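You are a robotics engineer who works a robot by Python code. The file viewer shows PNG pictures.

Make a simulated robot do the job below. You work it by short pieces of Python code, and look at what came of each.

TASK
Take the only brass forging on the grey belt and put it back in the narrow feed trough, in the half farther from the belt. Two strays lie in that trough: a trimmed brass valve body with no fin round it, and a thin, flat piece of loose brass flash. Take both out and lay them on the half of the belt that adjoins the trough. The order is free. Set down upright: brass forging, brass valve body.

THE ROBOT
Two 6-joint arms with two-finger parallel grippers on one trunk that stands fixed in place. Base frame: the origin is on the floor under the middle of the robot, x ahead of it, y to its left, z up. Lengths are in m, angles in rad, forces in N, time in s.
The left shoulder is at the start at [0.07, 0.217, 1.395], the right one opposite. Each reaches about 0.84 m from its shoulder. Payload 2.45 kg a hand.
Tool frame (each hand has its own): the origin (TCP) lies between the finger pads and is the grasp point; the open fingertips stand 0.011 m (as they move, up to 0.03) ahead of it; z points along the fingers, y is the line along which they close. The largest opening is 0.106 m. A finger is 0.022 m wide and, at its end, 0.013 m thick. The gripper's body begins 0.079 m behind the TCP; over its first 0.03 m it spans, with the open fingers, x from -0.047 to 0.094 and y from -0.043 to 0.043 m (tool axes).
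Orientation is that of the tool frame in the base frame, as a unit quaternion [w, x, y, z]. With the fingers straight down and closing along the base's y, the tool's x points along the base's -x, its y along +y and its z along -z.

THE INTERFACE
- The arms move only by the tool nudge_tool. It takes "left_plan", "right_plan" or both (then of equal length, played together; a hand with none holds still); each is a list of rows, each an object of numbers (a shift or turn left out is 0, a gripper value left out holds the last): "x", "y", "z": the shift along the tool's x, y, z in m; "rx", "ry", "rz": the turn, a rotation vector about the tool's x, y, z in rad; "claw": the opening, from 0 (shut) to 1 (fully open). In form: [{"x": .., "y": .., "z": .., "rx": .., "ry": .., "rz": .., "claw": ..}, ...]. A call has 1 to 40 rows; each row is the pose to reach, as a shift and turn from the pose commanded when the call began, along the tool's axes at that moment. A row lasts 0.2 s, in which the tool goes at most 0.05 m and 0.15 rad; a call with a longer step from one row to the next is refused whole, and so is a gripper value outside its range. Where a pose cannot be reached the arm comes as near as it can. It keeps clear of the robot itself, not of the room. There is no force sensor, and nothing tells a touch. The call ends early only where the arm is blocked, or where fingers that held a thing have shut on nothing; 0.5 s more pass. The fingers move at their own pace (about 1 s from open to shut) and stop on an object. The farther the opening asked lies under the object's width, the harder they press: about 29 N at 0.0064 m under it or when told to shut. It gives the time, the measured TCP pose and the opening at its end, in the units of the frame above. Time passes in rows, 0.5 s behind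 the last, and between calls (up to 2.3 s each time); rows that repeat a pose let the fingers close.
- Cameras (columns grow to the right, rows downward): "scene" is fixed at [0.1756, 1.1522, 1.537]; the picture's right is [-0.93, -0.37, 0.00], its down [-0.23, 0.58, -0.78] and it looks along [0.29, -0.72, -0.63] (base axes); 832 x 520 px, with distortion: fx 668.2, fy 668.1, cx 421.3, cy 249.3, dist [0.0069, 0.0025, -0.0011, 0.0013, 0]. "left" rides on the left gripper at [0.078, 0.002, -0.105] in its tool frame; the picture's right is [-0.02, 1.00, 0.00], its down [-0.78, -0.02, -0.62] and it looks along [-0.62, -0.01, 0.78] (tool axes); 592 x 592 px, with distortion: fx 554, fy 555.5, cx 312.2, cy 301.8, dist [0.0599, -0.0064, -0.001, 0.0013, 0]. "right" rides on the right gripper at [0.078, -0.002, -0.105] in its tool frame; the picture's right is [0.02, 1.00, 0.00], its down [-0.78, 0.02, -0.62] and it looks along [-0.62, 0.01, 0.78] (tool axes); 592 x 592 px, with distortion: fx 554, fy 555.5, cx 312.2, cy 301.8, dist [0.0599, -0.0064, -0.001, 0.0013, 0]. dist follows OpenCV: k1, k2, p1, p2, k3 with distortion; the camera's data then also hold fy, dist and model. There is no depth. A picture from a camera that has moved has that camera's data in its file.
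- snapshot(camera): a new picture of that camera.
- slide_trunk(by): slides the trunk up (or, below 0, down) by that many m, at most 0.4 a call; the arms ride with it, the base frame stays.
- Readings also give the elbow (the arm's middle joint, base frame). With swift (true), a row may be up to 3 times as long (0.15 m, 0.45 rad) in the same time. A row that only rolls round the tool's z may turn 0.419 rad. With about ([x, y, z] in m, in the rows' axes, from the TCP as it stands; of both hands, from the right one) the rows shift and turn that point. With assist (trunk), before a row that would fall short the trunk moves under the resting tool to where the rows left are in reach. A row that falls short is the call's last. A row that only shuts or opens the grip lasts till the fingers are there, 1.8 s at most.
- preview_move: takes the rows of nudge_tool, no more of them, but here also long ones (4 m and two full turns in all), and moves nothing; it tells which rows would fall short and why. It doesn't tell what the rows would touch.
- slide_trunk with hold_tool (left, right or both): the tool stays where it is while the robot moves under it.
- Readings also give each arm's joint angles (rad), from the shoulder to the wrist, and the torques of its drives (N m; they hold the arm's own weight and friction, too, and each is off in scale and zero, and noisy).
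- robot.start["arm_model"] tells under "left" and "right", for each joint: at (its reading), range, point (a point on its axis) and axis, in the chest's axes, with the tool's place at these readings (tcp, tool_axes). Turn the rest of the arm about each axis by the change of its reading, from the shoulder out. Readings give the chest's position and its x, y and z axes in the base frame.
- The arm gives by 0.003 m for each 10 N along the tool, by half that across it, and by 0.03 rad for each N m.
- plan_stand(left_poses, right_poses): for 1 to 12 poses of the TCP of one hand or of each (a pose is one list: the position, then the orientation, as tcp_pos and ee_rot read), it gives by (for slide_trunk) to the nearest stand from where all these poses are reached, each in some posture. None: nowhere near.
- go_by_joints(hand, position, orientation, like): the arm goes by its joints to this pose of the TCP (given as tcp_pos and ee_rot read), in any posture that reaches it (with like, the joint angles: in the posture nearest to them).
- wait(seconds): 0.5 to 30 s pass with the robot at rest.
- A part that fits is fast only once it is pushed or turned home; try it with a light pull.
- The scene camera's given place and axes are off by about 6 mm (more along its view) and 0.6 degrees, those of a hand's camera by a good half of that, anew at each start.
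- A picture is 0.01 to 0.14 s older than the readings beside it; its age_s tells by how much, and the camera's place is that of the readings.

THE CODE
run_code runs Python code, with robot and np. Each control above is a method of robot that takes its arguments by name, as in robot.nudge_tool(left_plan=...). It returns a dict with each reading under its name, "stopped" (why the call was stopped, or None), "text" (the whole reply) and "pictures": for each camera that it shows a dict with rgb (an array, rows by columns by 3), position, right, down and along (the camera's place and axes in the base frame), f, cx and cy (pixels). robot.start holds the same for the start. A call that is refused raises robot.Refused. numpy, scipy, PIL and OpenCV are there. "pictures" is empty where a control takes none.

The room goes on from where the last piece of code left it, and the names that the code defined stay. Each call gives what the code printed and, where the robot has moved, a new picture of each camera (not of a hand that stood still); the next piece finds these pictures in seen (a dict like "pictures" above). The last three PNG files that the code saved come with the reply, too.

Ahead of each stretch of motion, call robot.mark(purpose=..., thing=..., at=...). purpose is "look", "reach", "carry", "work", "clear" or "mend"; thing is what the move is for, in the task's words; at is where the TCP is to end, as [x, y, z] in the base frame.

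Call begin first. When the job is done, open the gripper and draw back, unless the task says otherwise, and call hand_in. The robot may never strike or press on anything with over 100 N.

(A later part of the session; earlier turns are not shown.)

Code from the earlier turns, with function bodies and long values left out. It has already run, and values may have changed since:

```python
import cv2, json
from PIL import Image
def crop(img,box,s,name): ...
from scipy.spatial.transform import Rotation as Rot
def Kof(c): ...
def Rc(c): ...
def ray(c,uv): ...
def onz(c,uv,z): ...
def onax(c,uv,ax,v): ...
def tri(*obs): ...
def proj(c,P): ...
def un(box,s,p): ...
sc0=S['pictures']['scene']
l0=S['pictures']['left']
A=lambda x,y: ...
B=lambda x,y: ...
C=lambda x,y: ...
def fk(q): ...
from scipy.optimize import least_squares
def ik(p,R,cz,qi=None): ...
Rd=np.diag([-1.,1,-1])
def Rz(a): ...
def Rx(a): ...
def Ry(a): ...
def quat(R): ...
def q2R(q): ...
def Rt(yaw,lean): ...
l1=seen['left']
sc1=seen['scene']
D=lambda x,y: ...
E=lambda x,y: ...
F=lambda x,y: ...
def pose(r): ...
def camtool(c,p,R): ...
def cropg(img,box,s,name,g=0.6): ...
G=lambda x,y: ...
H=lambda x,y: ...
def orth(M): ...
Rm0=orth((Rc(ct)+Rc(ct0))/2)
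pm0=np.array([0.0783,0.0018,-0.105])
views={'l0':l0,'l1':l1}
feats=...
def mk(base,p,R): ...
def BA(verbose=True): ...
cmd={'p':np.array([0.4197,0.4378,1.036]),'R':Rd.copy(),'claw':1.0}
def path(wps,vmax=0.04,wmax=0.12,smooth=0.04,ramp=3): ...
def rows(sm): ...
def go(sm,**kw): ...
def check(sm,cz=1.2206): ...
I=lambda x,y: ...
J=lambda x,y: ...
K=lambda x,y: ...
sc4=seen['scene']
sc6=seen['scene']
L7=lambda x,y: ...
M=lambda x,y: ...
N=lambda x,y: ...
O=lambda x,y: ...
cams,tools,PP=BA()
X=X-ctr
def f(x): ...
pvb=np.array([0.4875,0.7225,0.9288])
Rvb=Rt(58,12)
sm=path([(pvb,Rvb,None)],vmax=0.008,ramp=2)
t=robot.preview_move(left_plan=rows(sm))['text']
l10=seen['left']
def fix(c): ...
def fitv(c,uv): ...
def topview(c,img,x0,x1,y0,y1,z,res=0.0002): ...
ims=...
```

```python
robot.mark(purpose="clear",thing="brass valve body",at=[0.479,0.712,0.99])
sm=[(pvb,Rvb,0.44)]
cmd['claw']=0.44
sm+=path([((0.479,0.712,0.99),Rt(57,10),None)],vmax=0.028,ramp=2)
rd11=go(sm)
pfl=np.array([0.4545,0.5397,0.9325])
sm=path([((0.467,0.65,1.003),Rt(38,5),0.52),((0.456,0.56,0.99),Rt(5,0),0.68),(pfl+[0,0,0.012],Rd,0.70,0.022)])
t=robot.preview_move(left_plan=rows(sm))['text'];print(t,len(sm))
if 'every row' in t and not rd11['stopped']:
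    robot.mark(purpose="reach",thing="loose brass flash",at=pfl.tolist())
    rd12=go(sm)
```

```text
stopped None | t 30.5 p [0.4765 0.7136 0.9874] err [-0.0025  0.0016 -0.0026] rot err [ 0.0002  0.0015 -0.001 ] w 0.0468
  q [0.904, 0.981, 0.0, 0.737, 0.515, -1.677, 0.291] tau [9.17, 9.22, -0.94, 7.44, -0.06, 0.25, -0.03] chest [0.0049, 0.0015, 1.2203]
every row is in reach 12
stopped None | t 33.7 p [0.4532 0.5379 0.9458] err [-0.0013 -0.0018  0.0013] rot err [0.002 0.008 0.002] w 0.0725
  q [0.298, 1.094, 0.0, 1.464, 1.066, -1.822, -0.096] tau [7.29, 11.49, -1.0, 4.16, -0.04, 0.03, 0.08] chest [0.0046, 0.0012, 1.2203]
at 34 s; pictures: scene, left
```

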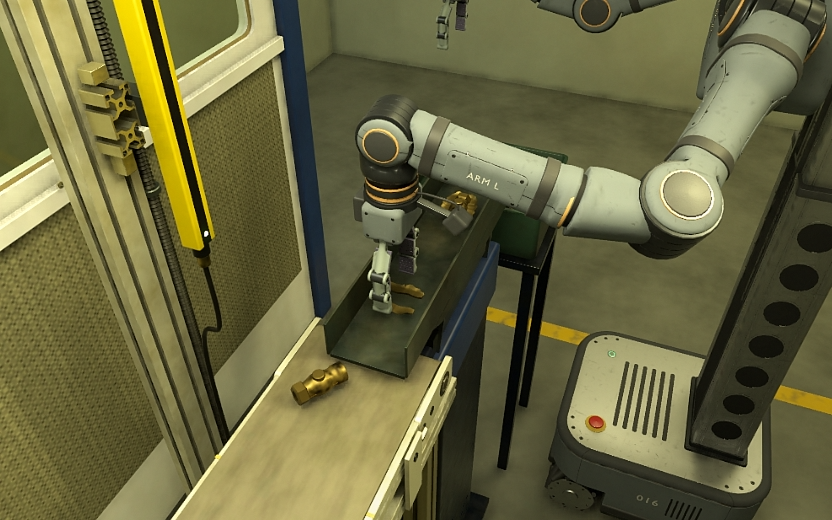

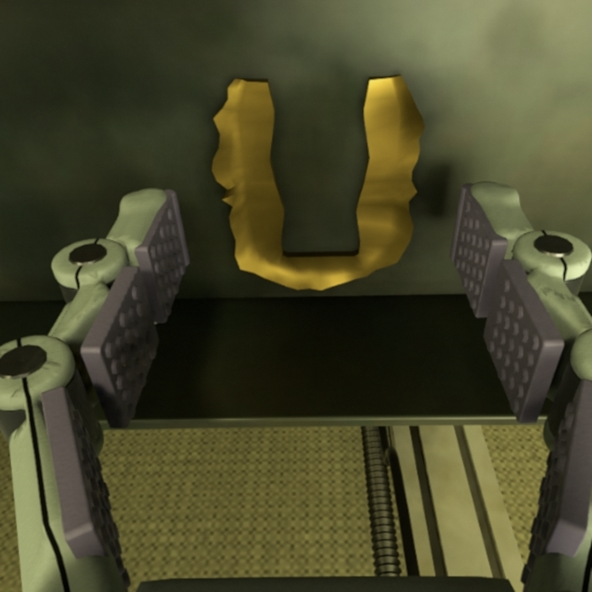

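```python
l12=seen['left'];sc12=seen['scene']
cropg(l12['rgb'],(190,55,450,315),4.5,'a.png',0.6)
views['l12']=l12
feats['flin']['l12']=(283,256);feats['flin2']['l12']=(358,254.5);feats['flc']['l12']=(239.5,269);feats['flend']['l12']=(268.5,82);feats['flp']['l12']=(320,290.5)
cams,tools,PP=BA(False)
for k in ['flin','flin2','flc','flend','flp','trfar','trend','boss']:print(k,PP[k])
print(tools['l12'][0])
for z in (0.902,0.903,0.904,0.905): print(z,onz(cams['l12'],(320,297),z),onz(cams['l0'],C(836,423),z),onz(cams['l1'],D(1000,851),z))
cropg(sc12['rgb'],(270,340,390,420),9,'b.png',0.8)
```

```text
flin [0.4713 0.5282 0.9066]
flin2 [0.4708 0.5512 0.9074]
flc [0.475  0.5143 0.9077]
flend [0.4199 0.5273 0.9059]
flp [0.4837 0.5393 0.9082]
trfar [0.4892 0.2207 0.9039]
trend [0.4893 0.6622 0.9024]
boss [0.4392 0.44   0.9336]
[0.4525 0.5391 0.9453]
0.902 [0.4911 0.5393 0.902 ] [0.4897 0.541  0.902 ] [0.4906 0.5363 0.902 ]
0.903 [0.4903 0.5393 0.903 ] [0.4893 0.5407 0.903 ] [0.49   0.5359 0.903 ]
0.904 [0.4896 0.5393 0.904 ] [0.489  0.5404 0.904 ] [0.4893 0.5355 0.904 ]
0.905 [0.4888 0.5393 0.905 ] [0.4886 0.5402 0.905 ] [0.4887 0.5351 0.905 ]
at 34 s; pictures: a.png, b.png
```

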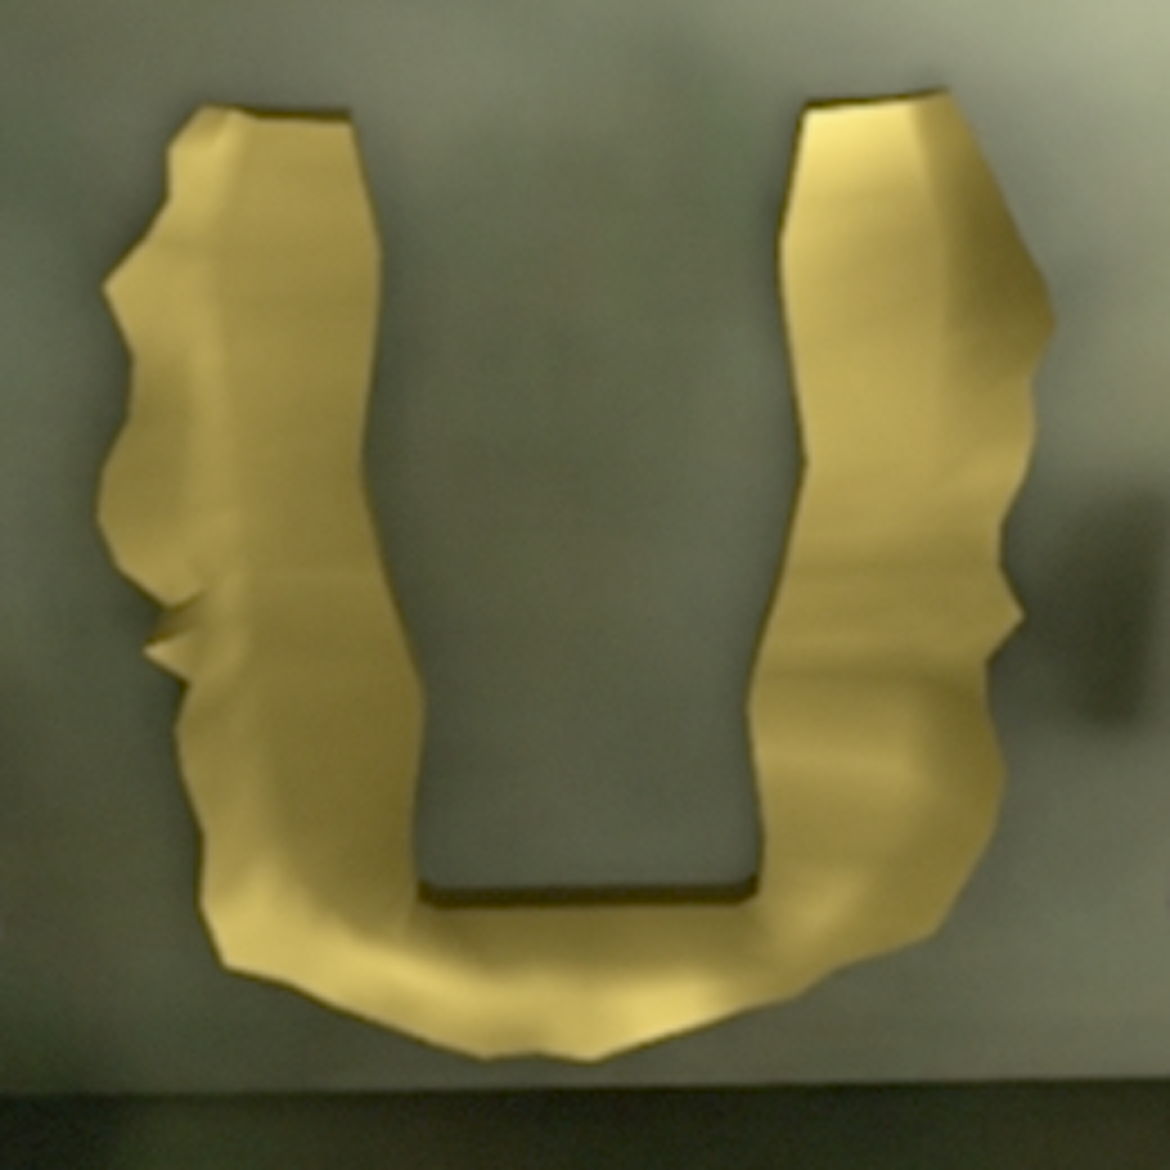

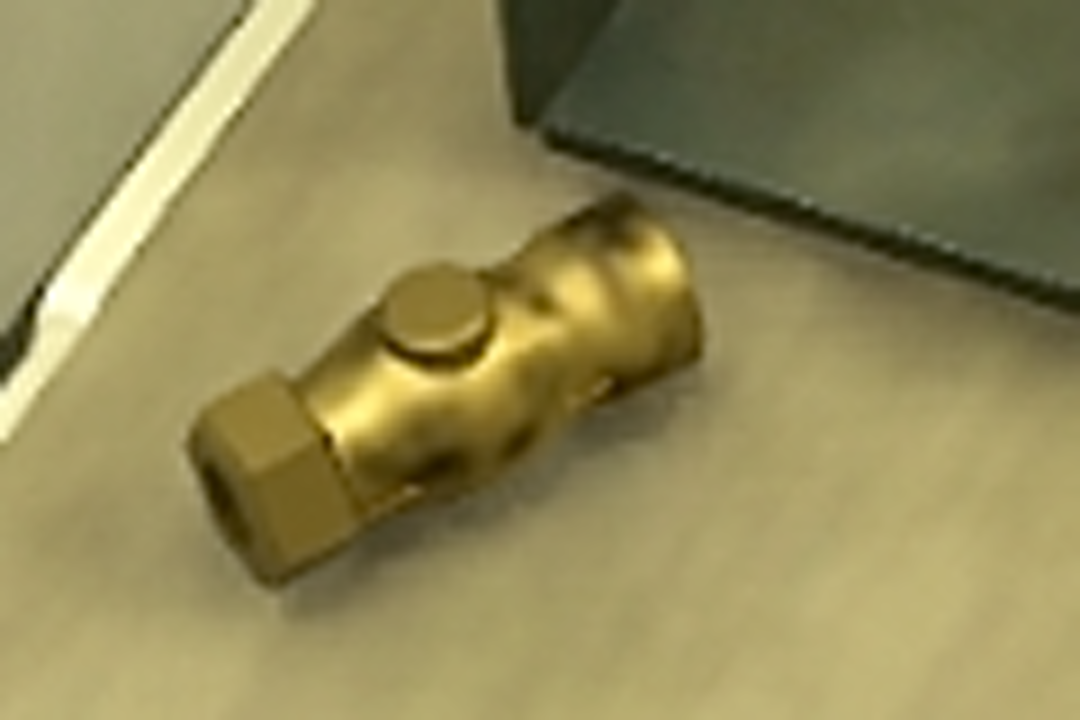

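```python
pfl=np.array([0.4548,0.540,0.9305])
sm=path([(pfl,Rd,None)],vmax=0.008,ramp=2)
sm.append((pfl,Rd,0.42))
robot.mark(purpose="reach",thing="loose brass flash",at=pfl.tolist())
rd13=go(sm)
```

```text
stopped None | t 35.4 p [0.4529 0.5399 0.9317] err [-0.0019 -0.0001  0.0012] rot err [0.    0.002 0.002] w 0.0553
  q [0.281, 1.082, 0.0, 1.452, 1.056, -1.792, -0.106] tau [5.49, 9.94, -0.89, 3.06, -0.41, 0.16, 0.08] chest [0.0024, 0.0006, 1.2203]
at 35 s; pictures: scene, left
```

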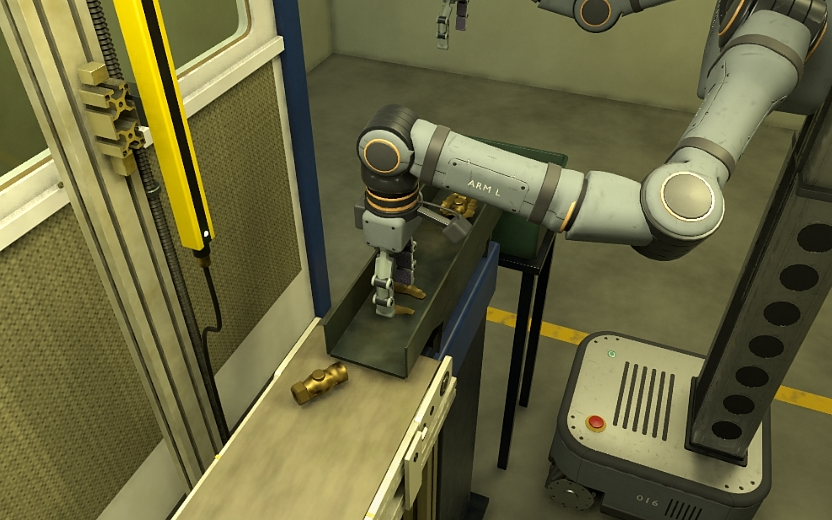

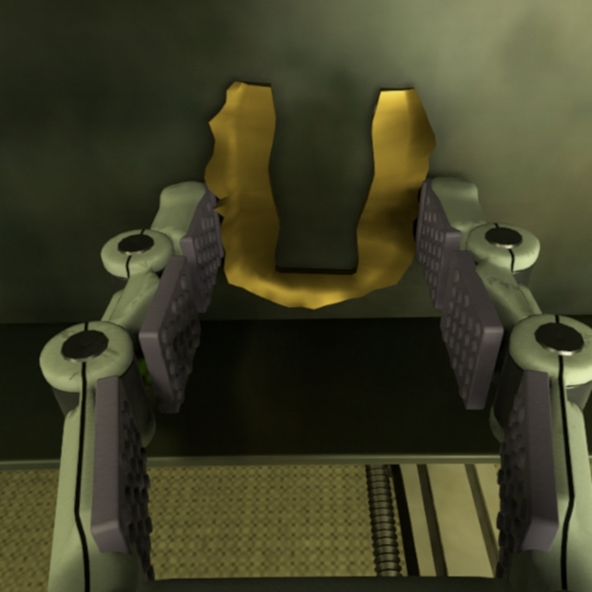

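```python
l13=seen['left']
print('knuckle',onax(cams['t'],(40,360),0,0.012),onax(cams['t'],(102,255),0,0.012))
pfb=np.array([0.410,0.725,0.9232]);Rfb=Rt(12,0)
sm=path([((0.448,0.543,0.96),Rd,None,0.02),((0.438,0.60,0.995),Rt(3,0),None),((0.418,0.69,0.995),Rt(10,0),None),((0.410,0.723,0.968),Rfb,None,0.03),(pfb+[0,0,0.012],Rfb,None,0.022),(pfb,Rfb,None,0.012)],vmax=0.035)
check(sm)
t=robot.preview_move(left_plan=rows(sm))['text']
if 'every row' in t:
    robot.mark(purpose="carry",thing="loose brass flash",at=pfb.tolist())
    rd14=go(sm)
```

```text
knuckle [ 0.012  -0.0465 -0.0373] [ 0.012  -0.0455 -0.0061]
[0.4535 0.5401 0.9365] 0.42 [ 0.32  1.06  0.    1.43  1.02 -1.81 -0.13] 0.0 [0.14 0.47 1.09]
[0.4508 0.5412 0.9484] 0.42 [ 0.32  1.09  0.    1.44  1.05 -1.83 -0.12] 0.0 [0.14 0.48 1.1 ]
[0.4466 0.5463 0.9663] 0.42 [ 0.32  1.13  0.    1.45  1.1  -1.84 -0.1 ] 0.0 [0.14 0.49 1.11]
[0.442  0.5739 0.9872] 0.42 [ 0.38  1.16  0.    1.37  1.1  -1.87 -0.16] 0.0 [0.14 0.49 1.12]
[0.4368 0.6063 0.995 ] 0.42 [ 0.45  1.16  0.    1.26  1.05 -1.88 -0.24] 0.0 [0.15 0.49 1.13]
[0.4298 0.6387 0.995 ] 0.42 [ 0.52  1.15  0.    1.13  0.98 -1.88 -0.32] 0.0 [0.16 0.49 1.13]
[0.4224 0.6712 0.995 ] 0.42 [ 0.64  1.12  0.    0.97  0.86 -1.87 -0.42] 0.0 [0.17 0.48 1.14]
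[0.416  0.6984 0.9931] 0.42 [ 0.78  1.09  0.    0.8   0.72 -1.85 -0.52] 0.0 [0.19 0.48 1.14]
[0.4104 0.721  0.9734] 0.42 [ 0.91  1.05  0.    0.59  0.57 -1.76 -0.62] 0.0 [0.2  0.47 1.15]
[0.41   0.7244 0.9525] 0.42 [ 0.92  1.03  0.    0.52  0.55 -1.7  -0.64] 0.0 [0.21 0.47 1.15]
[0.41   0.725  0.9339] 0.42 [ 0.92  1.02  0.    0.47  0.54 -1.65 -0.65] 0.0 [0.21 0.47 1.15]
[0.41   0.725  0.9261] 0.42 [ 0.92  1.01  0.    0.45  0.54 -1.63 -0.66] 0.0 [0.21 0.47 1.15]
[0.41   0.725  0.9232] 0.42 [ 0.93  1.01  0.    0.44  0.53 -1.62 -0.66] 0.0 [0.21 0.47 1.15]
every row is in reach
stopped stopped in row 4 (left hand): the held thing left the tool; the commanded pose is now the measured one | t 36.5 p [0.4461 0.5489 0.9657] err [ 0.0361 -0.1761  0.0425] rot err [ 0.0016  0.0042 -0.1994] w 0.0444
  q [0.288, 1.173, 0.0, 1.475, 1.143, -1.82, -0.082] tau [7.39, 11.79, -1.01, 3.37, 0.05, -0.03, -0.04] chest [0.0049, 0.0016, 1.2201]
time: 36.5
left_tcp_pos: [0.4461, 0.5489, 0.9657]
left_ee_rot: [-0.002, -0.005, 1.0, 0.001]
left_grip_width: 0.0444
left_joint angles: [0.288, 1.173, 0.0, 1.475, 1.143, -1.82, -0.082]
left_joint torques: [7.39, 11.79, -1.01, 3.37, 0.05, -0.03, -0.04]
left_elbow: [0.1316, 0.4904, 1.1171]
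right_tcp_pos: [0.6414, -0.2159, 0.9764]
right_ee_rot: [-0.001, 0.0, 1.0, 0.001]
right_grip_width: 0.1062
right_joint angles: [0.99, 0.002, 0.0, 1.031, 0.0, -2.019, 0.0]
right_joint torques: [23.77, 0.61, -0.18, 7.15, -0.19, 0.17, 0.08]
right_elbow: [0.3344, -0.2161, 1.0803]
left joints allow a turn about the tool's z of: [2.793, -2.967]
trunk travel left (down, up): [-0.693, 0.247]
chest position: [0.0049, 0.0016, 1.2201]
chest axes: [[1.0, 0.0, -0.0031], [0.0, 1.0, -0.0013], [0.0031, 0.0013, 1.0]]
stopped in row 4 (left hand): the held thing left the tool; the commanded pose is now the measured one
at 37 s; pictures: scene, left
```

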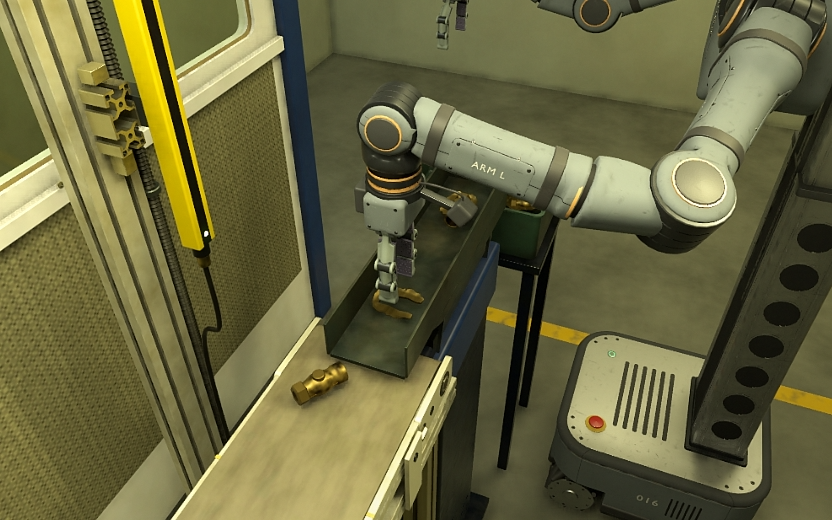

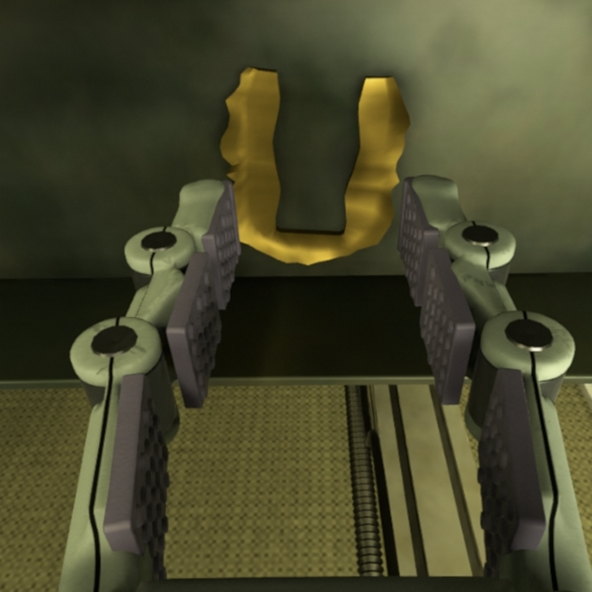

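```python
l14=seen['left'];sc14=seen['scene']
p,R=pose(rd14);cmd.update(p=p,R=R,claw=0.42)
cropg(l13['rgb'],(150,60,490,330),4,'a.png',0.55)
cropg(l14['rgb'],(190,45,450,290),4.5,'b.png',0.6)
ims=[topview(fix(c),c['rgb'],.40,.50,.50,.59,.907) for c in (l12,l13,l14)]
Image.fromarray((255*(np.hstack(ims)/255.)**.7).astype(np.uint8)).save('c.png')
```

```text
at 37 s; pictures: a.png, b.png, c.png
```

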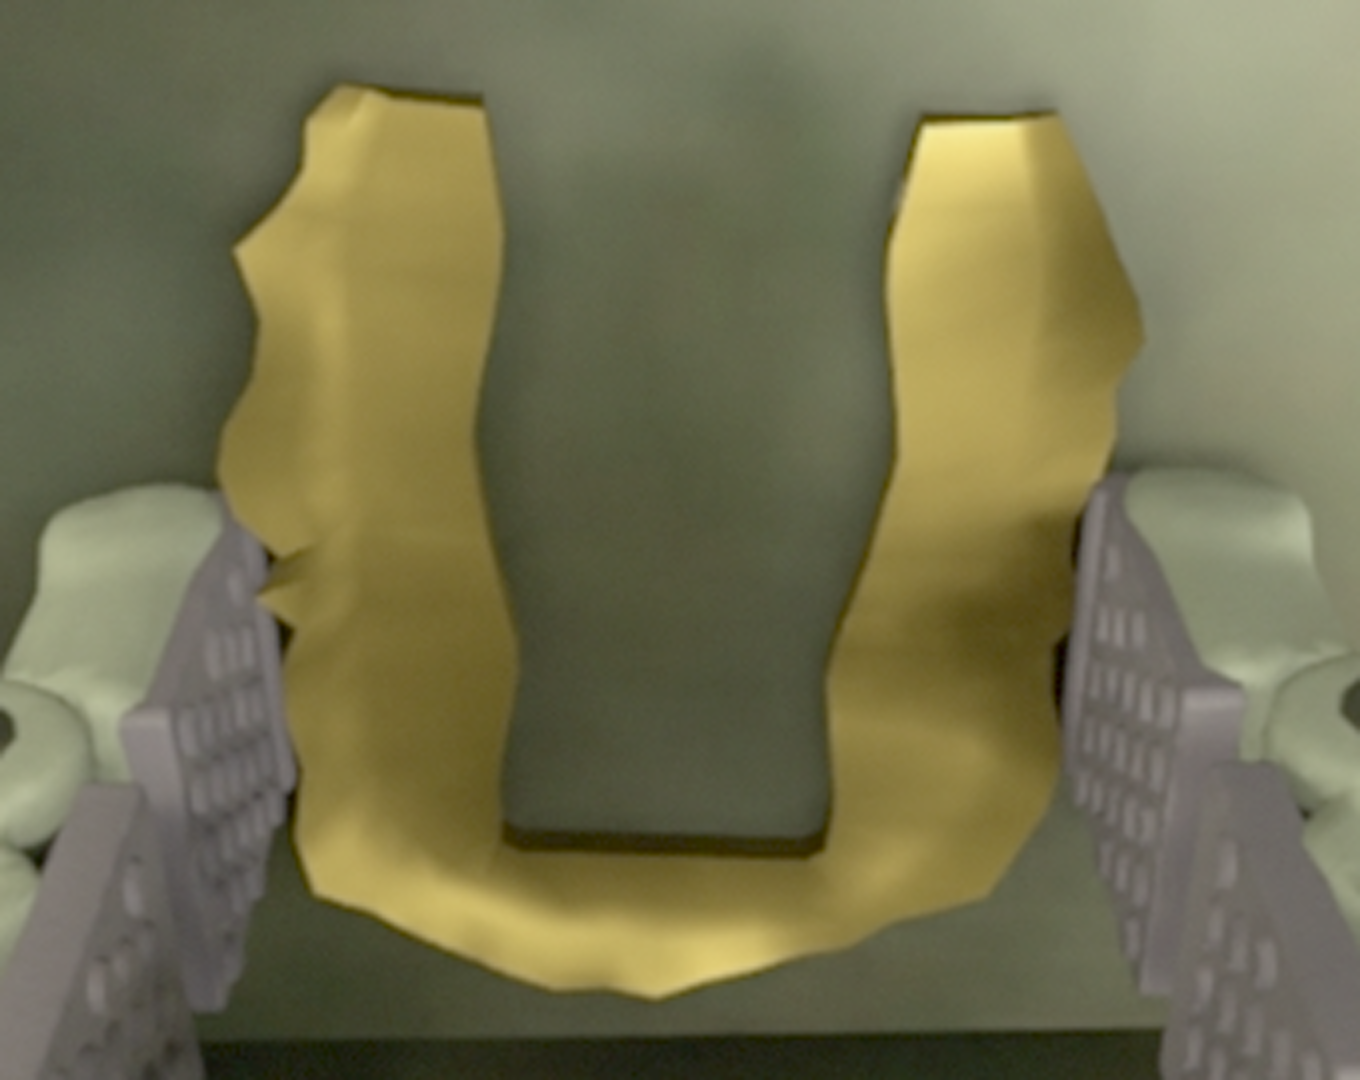

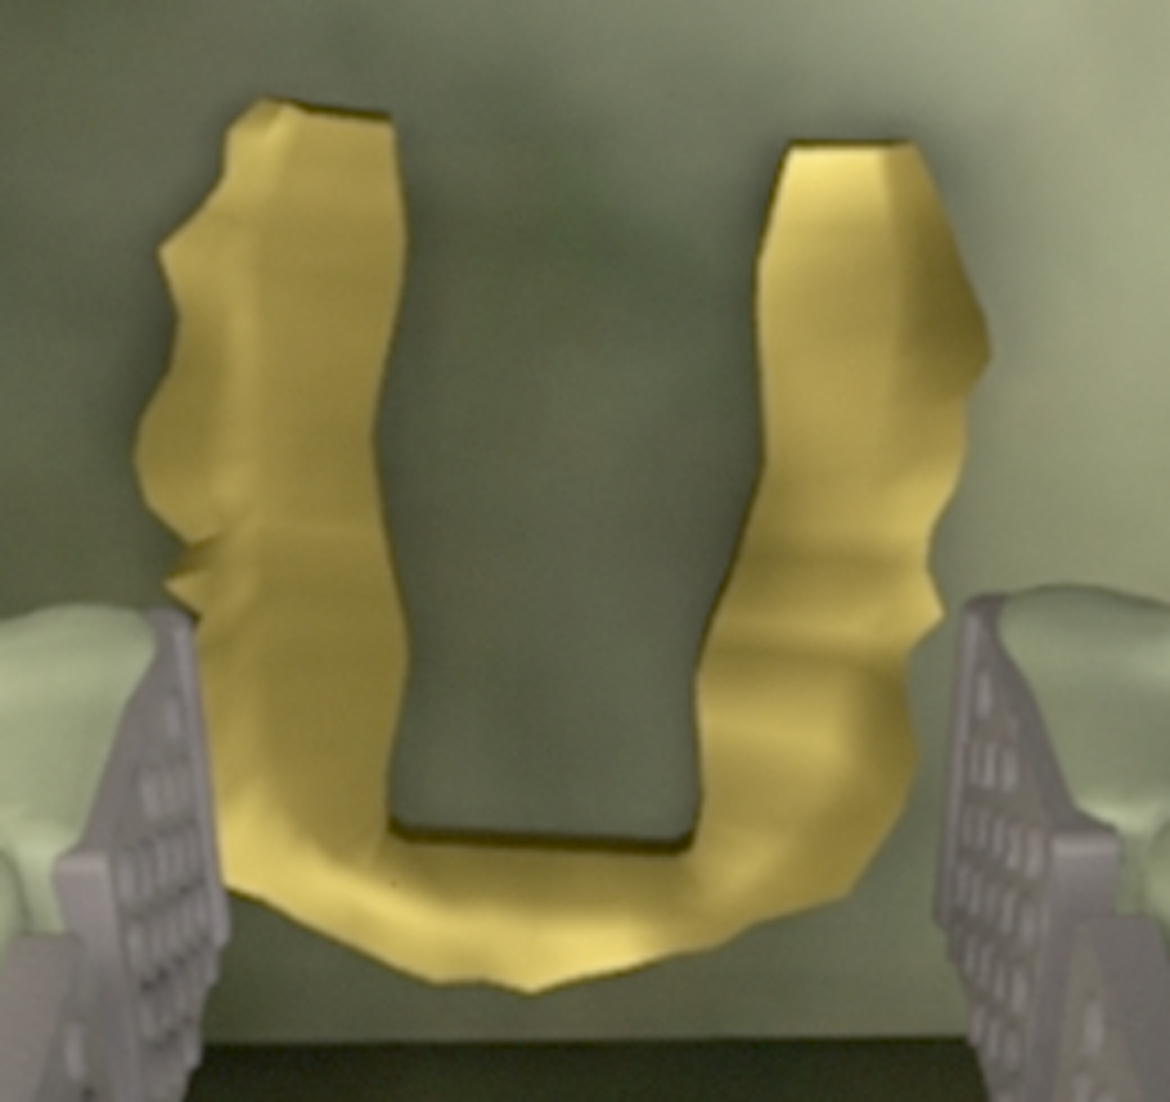

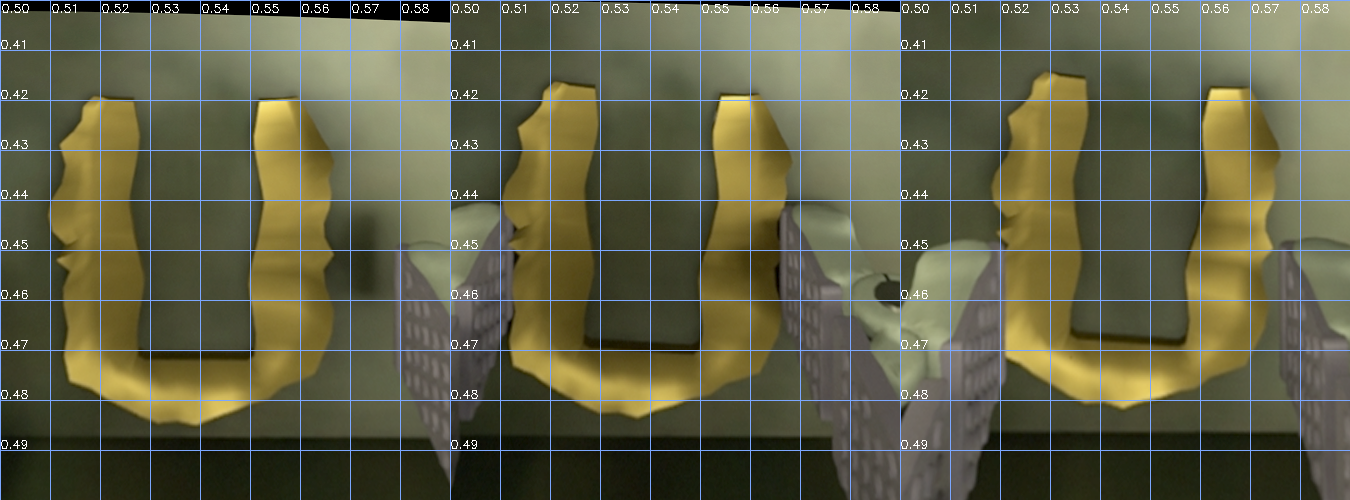

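```python
cropg(l0['rgb'],(415,0,525,110),10,'a.png',0.9)
cropg(l1['rgb'],(472,75,592,235),7,'b.png',0.9)
avg=np.mean([c['rgb'].astype(float) for c in (sc0,sc1,sc4,sc6)],0).astype(np.uint8)
cropg(avg,(365,272,432,322),16,'c.png',0.7)
```

```text
at 37 s; pictures: a.png, b.png, c.png
```

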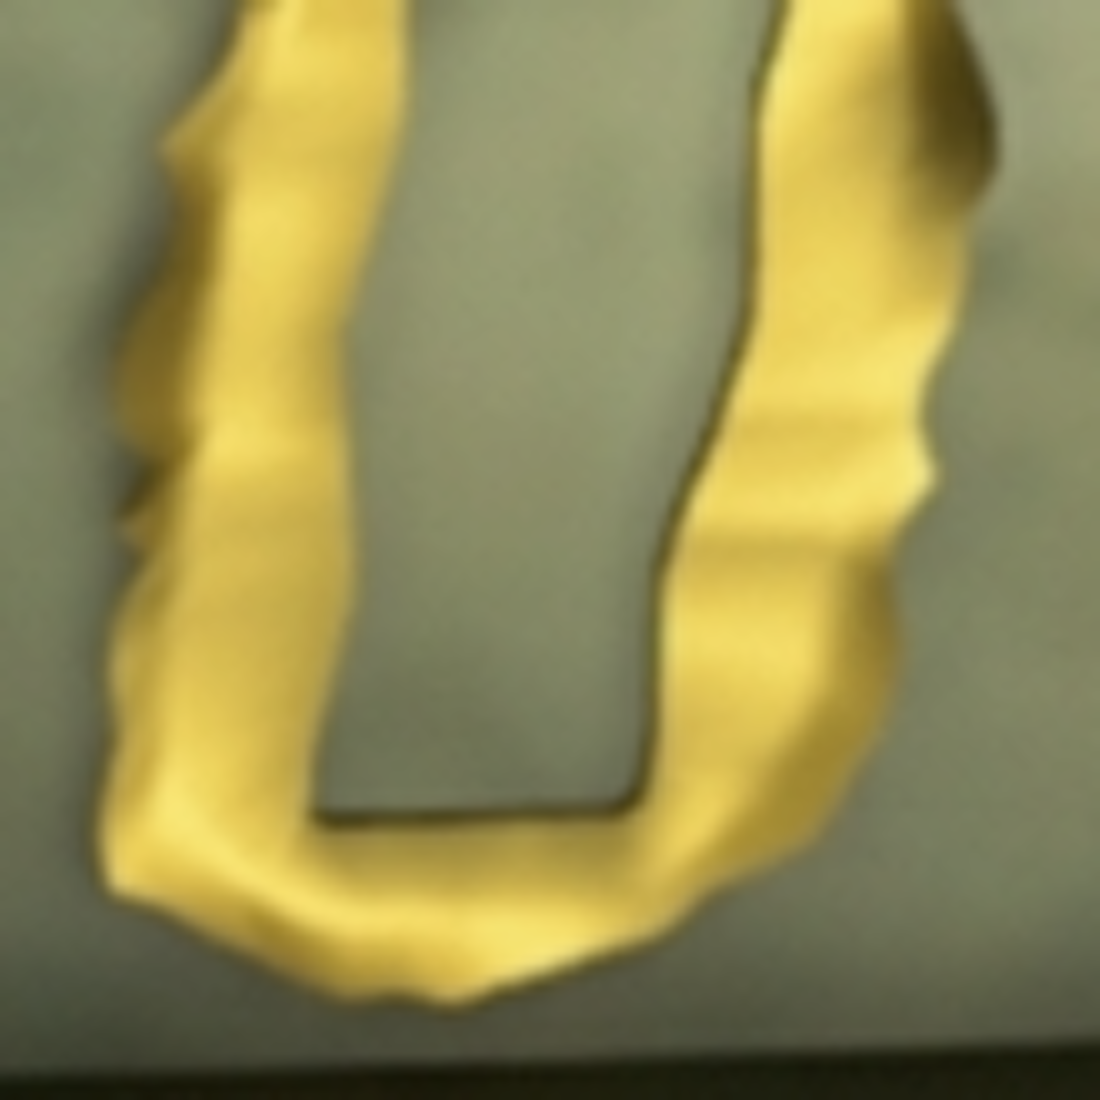

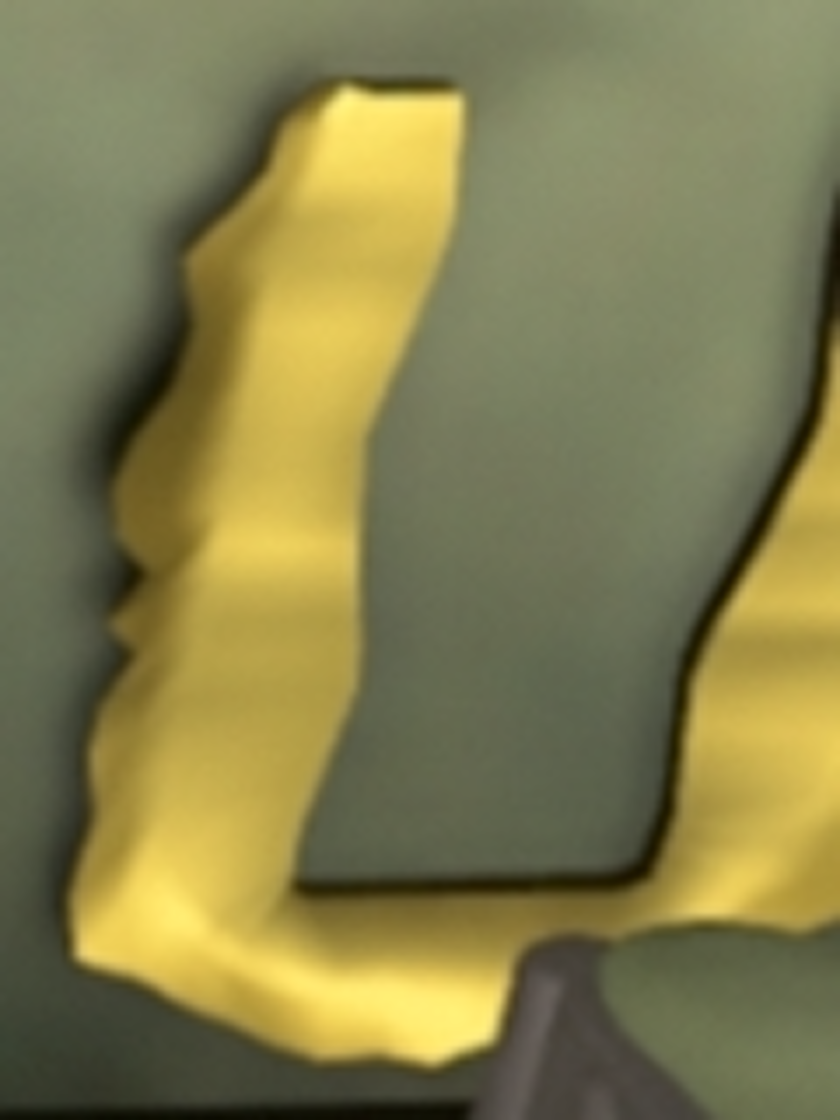

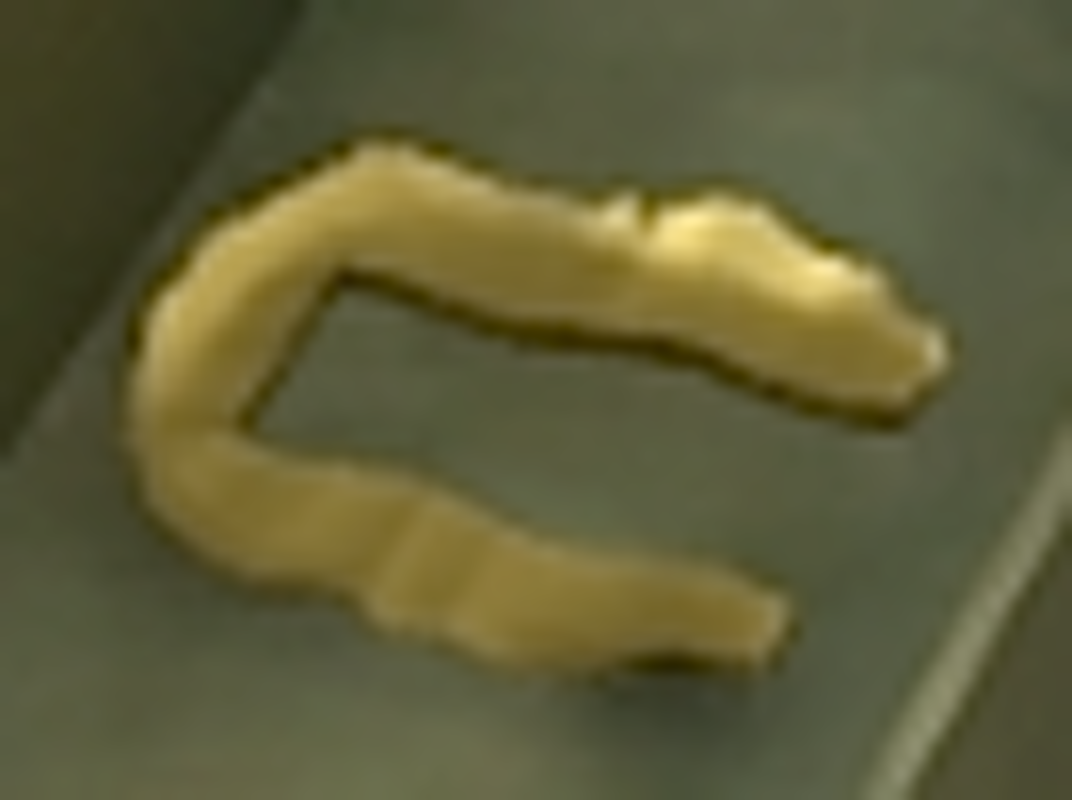

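```python
a0=lambda x,y:un((415,0),10,(x,y)); a1=lambda x,y:un((472,75),7,(x,y)); a12=lambda x,y:un((190,55),4.5,(x,y)); asx=lambda x,y:un((365,272),16,(x,y))
ed={'L tip1':{'l0':a0(160,148),'l1':a1(185,262),'l12':a12(103,288)},
'L bulge':{'l0':a0(112,400),'l1':a1(114,510),'l12':a12(98,515),'s':asx(725,197)},
'L spike':{'l0':a0(118,528),'l1':a1(110,627),'l12':a12(144,653)},
'L 3':{'l0':a0(110,640),'l1':a1(89,750),'l12':a12(177,730)},
'L corner':{'l0':a0(108,885),'l1':a1(76,960),'l12':a12(224,965)},
'L in a':{'l0':a0(343,335),'l1':a1(367,435),'l12':a12(363,465)},
'L in b':{'l0':a0(356,580),'l1':a1(361,675),'l12':a12(425,705)},
'L in c':{'l0':a0(312,825),'l1':a1(294,890),'l12':a12(420,903)},
'R in c':{'l0':a0(640,808),'l1':a1(655,875),'l12':a12(757,897)},
'R in b':{'l0':a0(666,570),'l1':a1(692,672),'l12':a12(749,700)},
'R in a':{'l0':a0(757,325),'l1':a1(820,420),'l12':a12(806,460)},
'R tip1':{'l0':a0(1001,160),'l12':a12(1057,322)},
'R spike':{'l0':a0(938,474),'l12':a12(1025,615),'s':asx(372,620)},
'R bulge':{'l0':a0(903,650),'l12':a12(1006,775)},
'R corner':{'l0':a0(812,840),'l12':a12(935,932)},
'end':{'l0':a0(455,1006),'l1':a1(432,1067),'l12':a12(592,1063)}}
for k,v in ed.items():print(k,tri(*[(cams[c],uv) for c,uv in v.items()]))
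```

```text
L tip1 (array([0.4282, 0.5124, 0.9078]), [0.0001, 0.0001, 0.0001])
L bulge (array([0.4428, 0.5106, 0.9086]), [0.0002, 0.0004, 0.0013, 0.0007])
L spike (array([0.4509, 0.512 , 0.9085]), [0.0001, 0.0, 0.0002])
L 3 (array([0.4591, 0.5128, 0.9058]), [0.0002, 0.0014, 0.0012])
L corner (array([0.4749, 0.5142, 0.9079]), [0.0002, 0.0002, 0.0002])
L in a (array([0.4402, 0.5263, 0.9054]), [0.0001, 0.0001, 0.0002])
L in b (array([0.4556, 0.5292, 0.9067]), [0.0002, 0.0001, 0.0002])
L in c (array([0.4714, 0.5282, 0.9062]), [0.0003, 0.0002, 0.0002])
R in c (array([0.4709, 0.5512, 0.9067]), [0.0002, 0.0003, 0.0001])
R in b (array([0.4559, 0.5501, 0.9066]), [0.0004, 0.0004, 0.0001])
R in a (array([0.4405, 0.5535, 0.9055]), [0.0004, 0.0001, 0.0003])
R tip1 (array([0.4311, 0.5669, 0.9085]), [0.0001, 0.0001])
R spike (array([0.4511, 0.5676, 0.9059]), [0.0006, 0.0003, 0.0009])
R bulge (array([0.4609, 0.5669, 0.9082]), [0.0001, 0.0001])
R corner (array([0.4734, 0.5633, 0.9078]), [0.0001, 0.0001])
end (array([0.4839, 0.5397, 0.908 ]), [0.0002, 0.0002, 0.0])
at 37 s; pictures: none, as the robot has not moved
```

```python
a14=lambda x,y:un((190,45),4.5,(x,y))
EP={k:tri(*[(cams[c],uv) for c,uv in v.items()])[0] for k,v in ed.items()}
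o14={'L spike':a14(163,583),'L tip1':a14(159,250),'R spike':a14(944,613),'R tip1':a14(992,352),'end':a14(530,995),'L in c':a14(390,835),'R in c':a14(692,848)}
g0=np.array([0.4655,0.540,0.907]);c14=fix(l14)
Xf=np.array([EP[k] for k in o14])-g0
o=least_squares(lambda x:(proj(c14,Xf@Rz(x[3]).T+x[:3])-np.array(list(o14.values()))).ravel(),np.r_[g0,0],x_scale=[.001]*3+[1]);print(o.x,np.abs(o.fun).max())
pg=np.array([o.x[0]+0.0005,o.x[1],0.9298]);Rg=Rt(o.x[3]+1.5,0)
robot.mark(purpose="mend",thing="loose brass flash",at=pg.tolist())
sm=path([((pg[0]-0.002,pg[1],0.95),Rg,0.66,0.015),(pg,Rg,0.66,0.008)],ramp=2)
sm.append((pg,Rg,0.48))
check(sm)
rd15=go(sm)
```

```text
[ 0.4623  0.5462  0.9073 -4.5053] 0.7355947517994537
[0.4529 0.5476 0.9599] 0.5 [ 0.36  1.08  0.    1.42  1.03 -1.86 -0.15] 0.0 [0.15 0.48 1.1 ]
[0.4609 0.5462 0.9496] 0.66 [ 0.39  1.02  0.    1.38  0.97 -1.86 -0.22] 0.0 [0.16 0.47 1.09]
[0.4621 0.5462 0.9407] 0.66 [ 0.39  1.01  0.    1.37  0.95 -1.85 -0.23] 0.0 [0.16 0.47 1.09]
[0.4627 0.5462 0.9331] 0.66 [ 0.38  1.    0.    1.36  0.94 -1.84 -0.23] 0.0 [0.16 0.47 1.08]
[0.4628 0.5462 0.9298] 0.66 [ 0.38  1.    0.    1.36  0.94 -1.83 -0.23] 0.0 [0.16 0.47 1.08]
[0.4628 0.5462 0.9298] 0.48 [ 0.38  1.    0.    1.36  0.94 -1.83 -0.23] 0.0 [0.16 0.47 1.08]
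every row is in reach
stopped None | t 38.6 p [0.4618 0.546  0.9334] err [-0.001  -0.0002  0.0036] rot err [-0.0001 -0.002   0.0005] w 0.0554
  q [0.354, 1.025, 0.0, 1.391, 0.977, -1.824, -0.211] tau [5.72, 9.02, -0.9, 3.18, -0.18, -0.06, 0.1] chest [0.003, -0.0001, 1.2211]
at 39 s; pictures: scene, left
```

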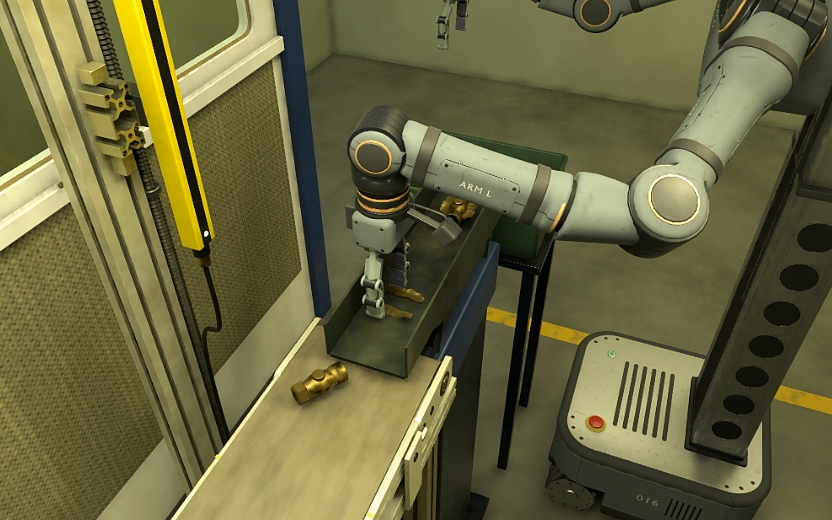

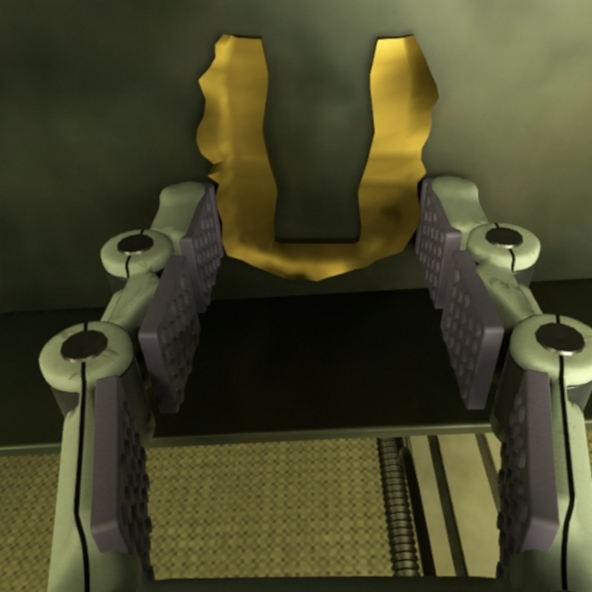

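```python
l15=seen['left']
cropg(l15['rgb'],(170,130,470,320),4.5,'a.png',0.5)
cropg(seen['scene']['rgb'],(350,260,440,330),12,'b.png',0.7)
```

```text
at 39 s; pictures: a.png, b.png
```

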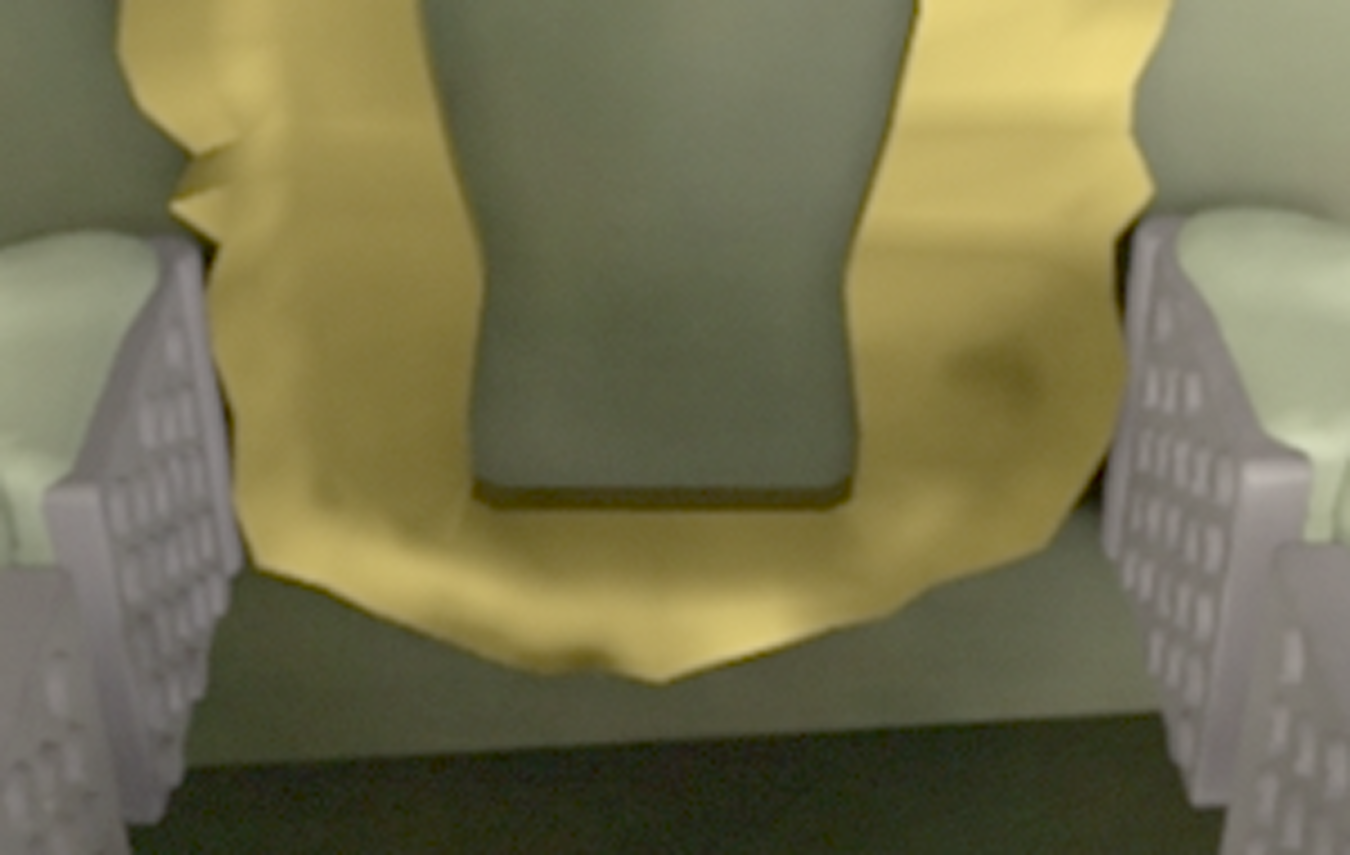

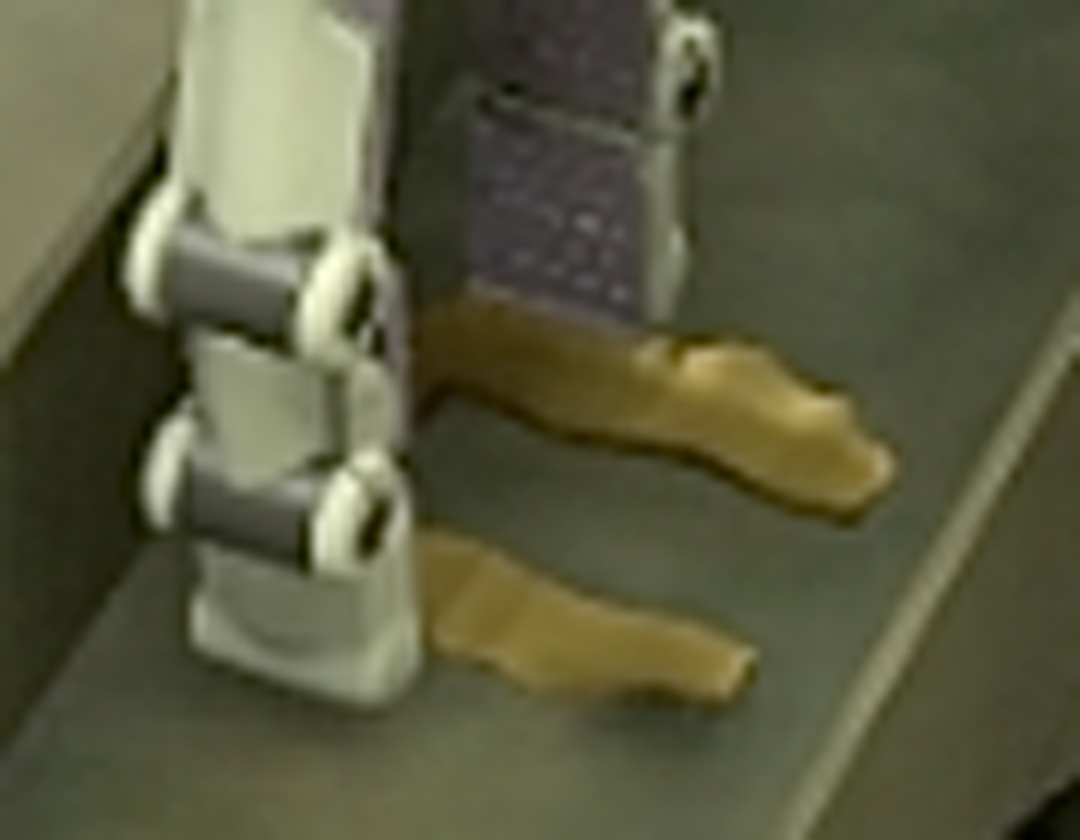

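```python
pfb=np.array([0.418,0.721,0.9235]);Rfb=Rt(2,0)
sm=path([((0.460,0.548,0.941),Rg,None,0.008),((0.451,0.61,0.955),Rt(-2,0),None),((0.445,0.69,0.960),Rt(0,0),None),((0.423,0.718,0.953),Rfb,None,0.025),(pfb+[0,0,0.012],Rfb,None,0.016),(pfb,Rfb,None,0.01)],vmax=0.032)
check(sm)
t=robot.preview_move(left_plan=rows(sm))['text']
if 'every row' in t:
    robot.mark(purpose="carry",thing="loose brass flash",at=pfb.tolist())
    rd16=go(sm)
```

```text
[0.4624 0.5463 0.9324] 0.48 [ 0.38  1.    0.    1.37  0.94 -1.83 -0.23] 0.0 [0.16 0.47 1.08]
[0.4612 0.5471 0.9374] 0.48 [ 0.38  1.01  0.    1.37  0.96 -1.84 -0.23] 0.0 [0.15 0.47 1.09]
[0.4582 0.5552 0.9449] 0.48 [ 0.38  1.04  0.    1.36  0.98 -1.84 -0.24] 0.0 [0.15 0.47 1.09]
[0.4532 0.5905 0.9524] 0.48 [ 0.44  1.06  0.    1.24  0.95 -1.84 -0.34] 0.0 [0.16 0.48 1.1 ]
[0.4498 0.6246 0.9564] 0.48 [ 0.54  1.05  0.    1.09  0.88 -1.83 -0.45] 0.0 [0.17 0.47 1.11]
[0.4481 0.6582 0.9588] 0.48 [ 0.69  1.01  0.    0.9   0.74 -1.82 -0.59] 0.0 [0.19 0.47 1.12]
[0.4455 0.6874 0.96  ] 0.48 [ 0.88  0.98  0.    0.67  0.57 -1.77 -0.73] 0.0 [0.22 0.46 1.14]
[0.4315 0.7105 0.957 ] 0.48 [ 0.99  0.98  0.    0.51  0.48 -1.71 -0.8 ] 0.0 [0.22 0.46 1.15]
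[0.4205 0.7196 0.948 ] 0.48 [ 0.98  1.    0.    0.47  0.49 -1.68 -0.82] 0.0 [0.22 0.47 1.16]
[0.418  0.721  0.9329] 0.48 [ 0.97  1.    0.    0.44  0.5  -1.64 -0.83] 0.0 [0.22 0.47 1.15]
[0.418  0.721  0.9262] 0.48 [ 0.97  0.99  0.    0.42  0.49 -1.62 -0.84] 0.0 [0.22 0.46 1.15]
[0.418  0.721  0.9235] 0.48 [ 0.97  0.99  0.    0.41  0.49 -1.61 -0.84] 0.0 [0.22 0.46 1.15]
every row is in reach
stopped None | t 42.2 p [0.4169 0.7187 0.925 ] err [-0.0011 -0.0023  0.0015] rot err [ 0.0019  0.006  -0.0009] w 0.0554
  q [0.824, 1.025, 0.0, 0.569, 0.62, -1.667, -0.773] tau [7.78, 10.5, -0.92, 7.52, 0.03, -0.01, 0.08] chest [0.0042, 0.0014, 1.2194]
at 42 s; pictures: scene, left
```

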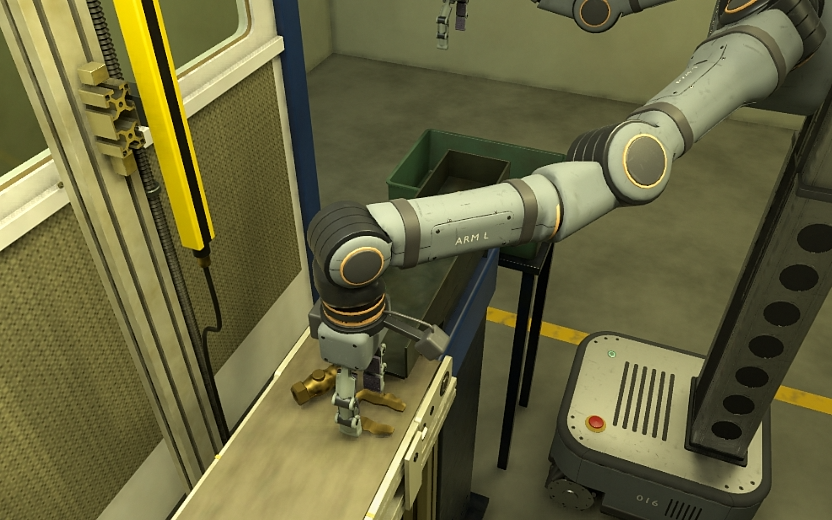

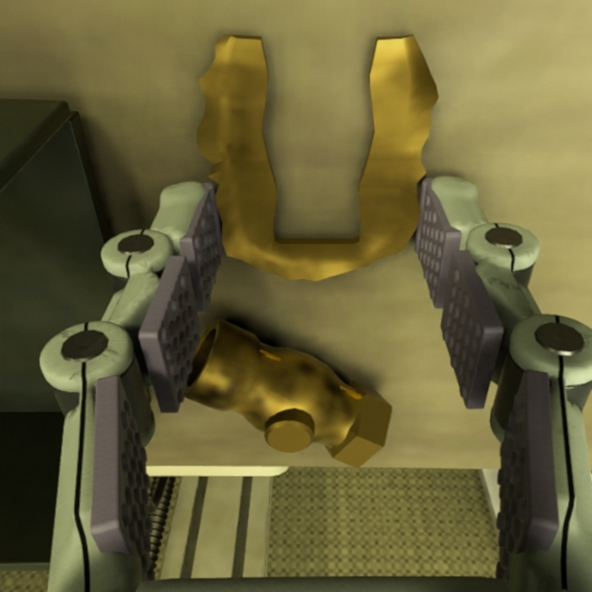

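```python
p2=pfb-[0,0,0.0022]
robot.mark(purpose="clear",thing="loose brass flash",at=[0.41,0.69,1.06])
sm=[(p2,Rfb,0.48),(p2,Rfb,0.62)]
keep=dict(cmd);cmd.update(p=p2,claw=0.62)
sm+=path([((0.417,0.72,0.975),Rfb,None,0.025),((0.41,0.69,1.06),Rfb,None)],ramp=2)
cmd.update(keep)
t=robot.preview_move(left_plan=rows(sm))['text'];print(t)
if 'every row' in t: rd17=go(sm)
```

```text
every row is in reach
stopped None | t 45.1 p [0.4096 0.6883 1.0612] err [-0.0004 -0.0017  0.0012] rot err [ 0.002   0.     -0.0009] w 0.0663
  q [0.817, 1.166, 0.0, 0.942, 0.77, -2.011, -0.607] tau [7.69, 9.78, -0.91, 5.72, -0.15, -0.02, 0.05] chest [0.0042, 0.0016, 1.2194]
at 45 s; pictures: scene, left
```

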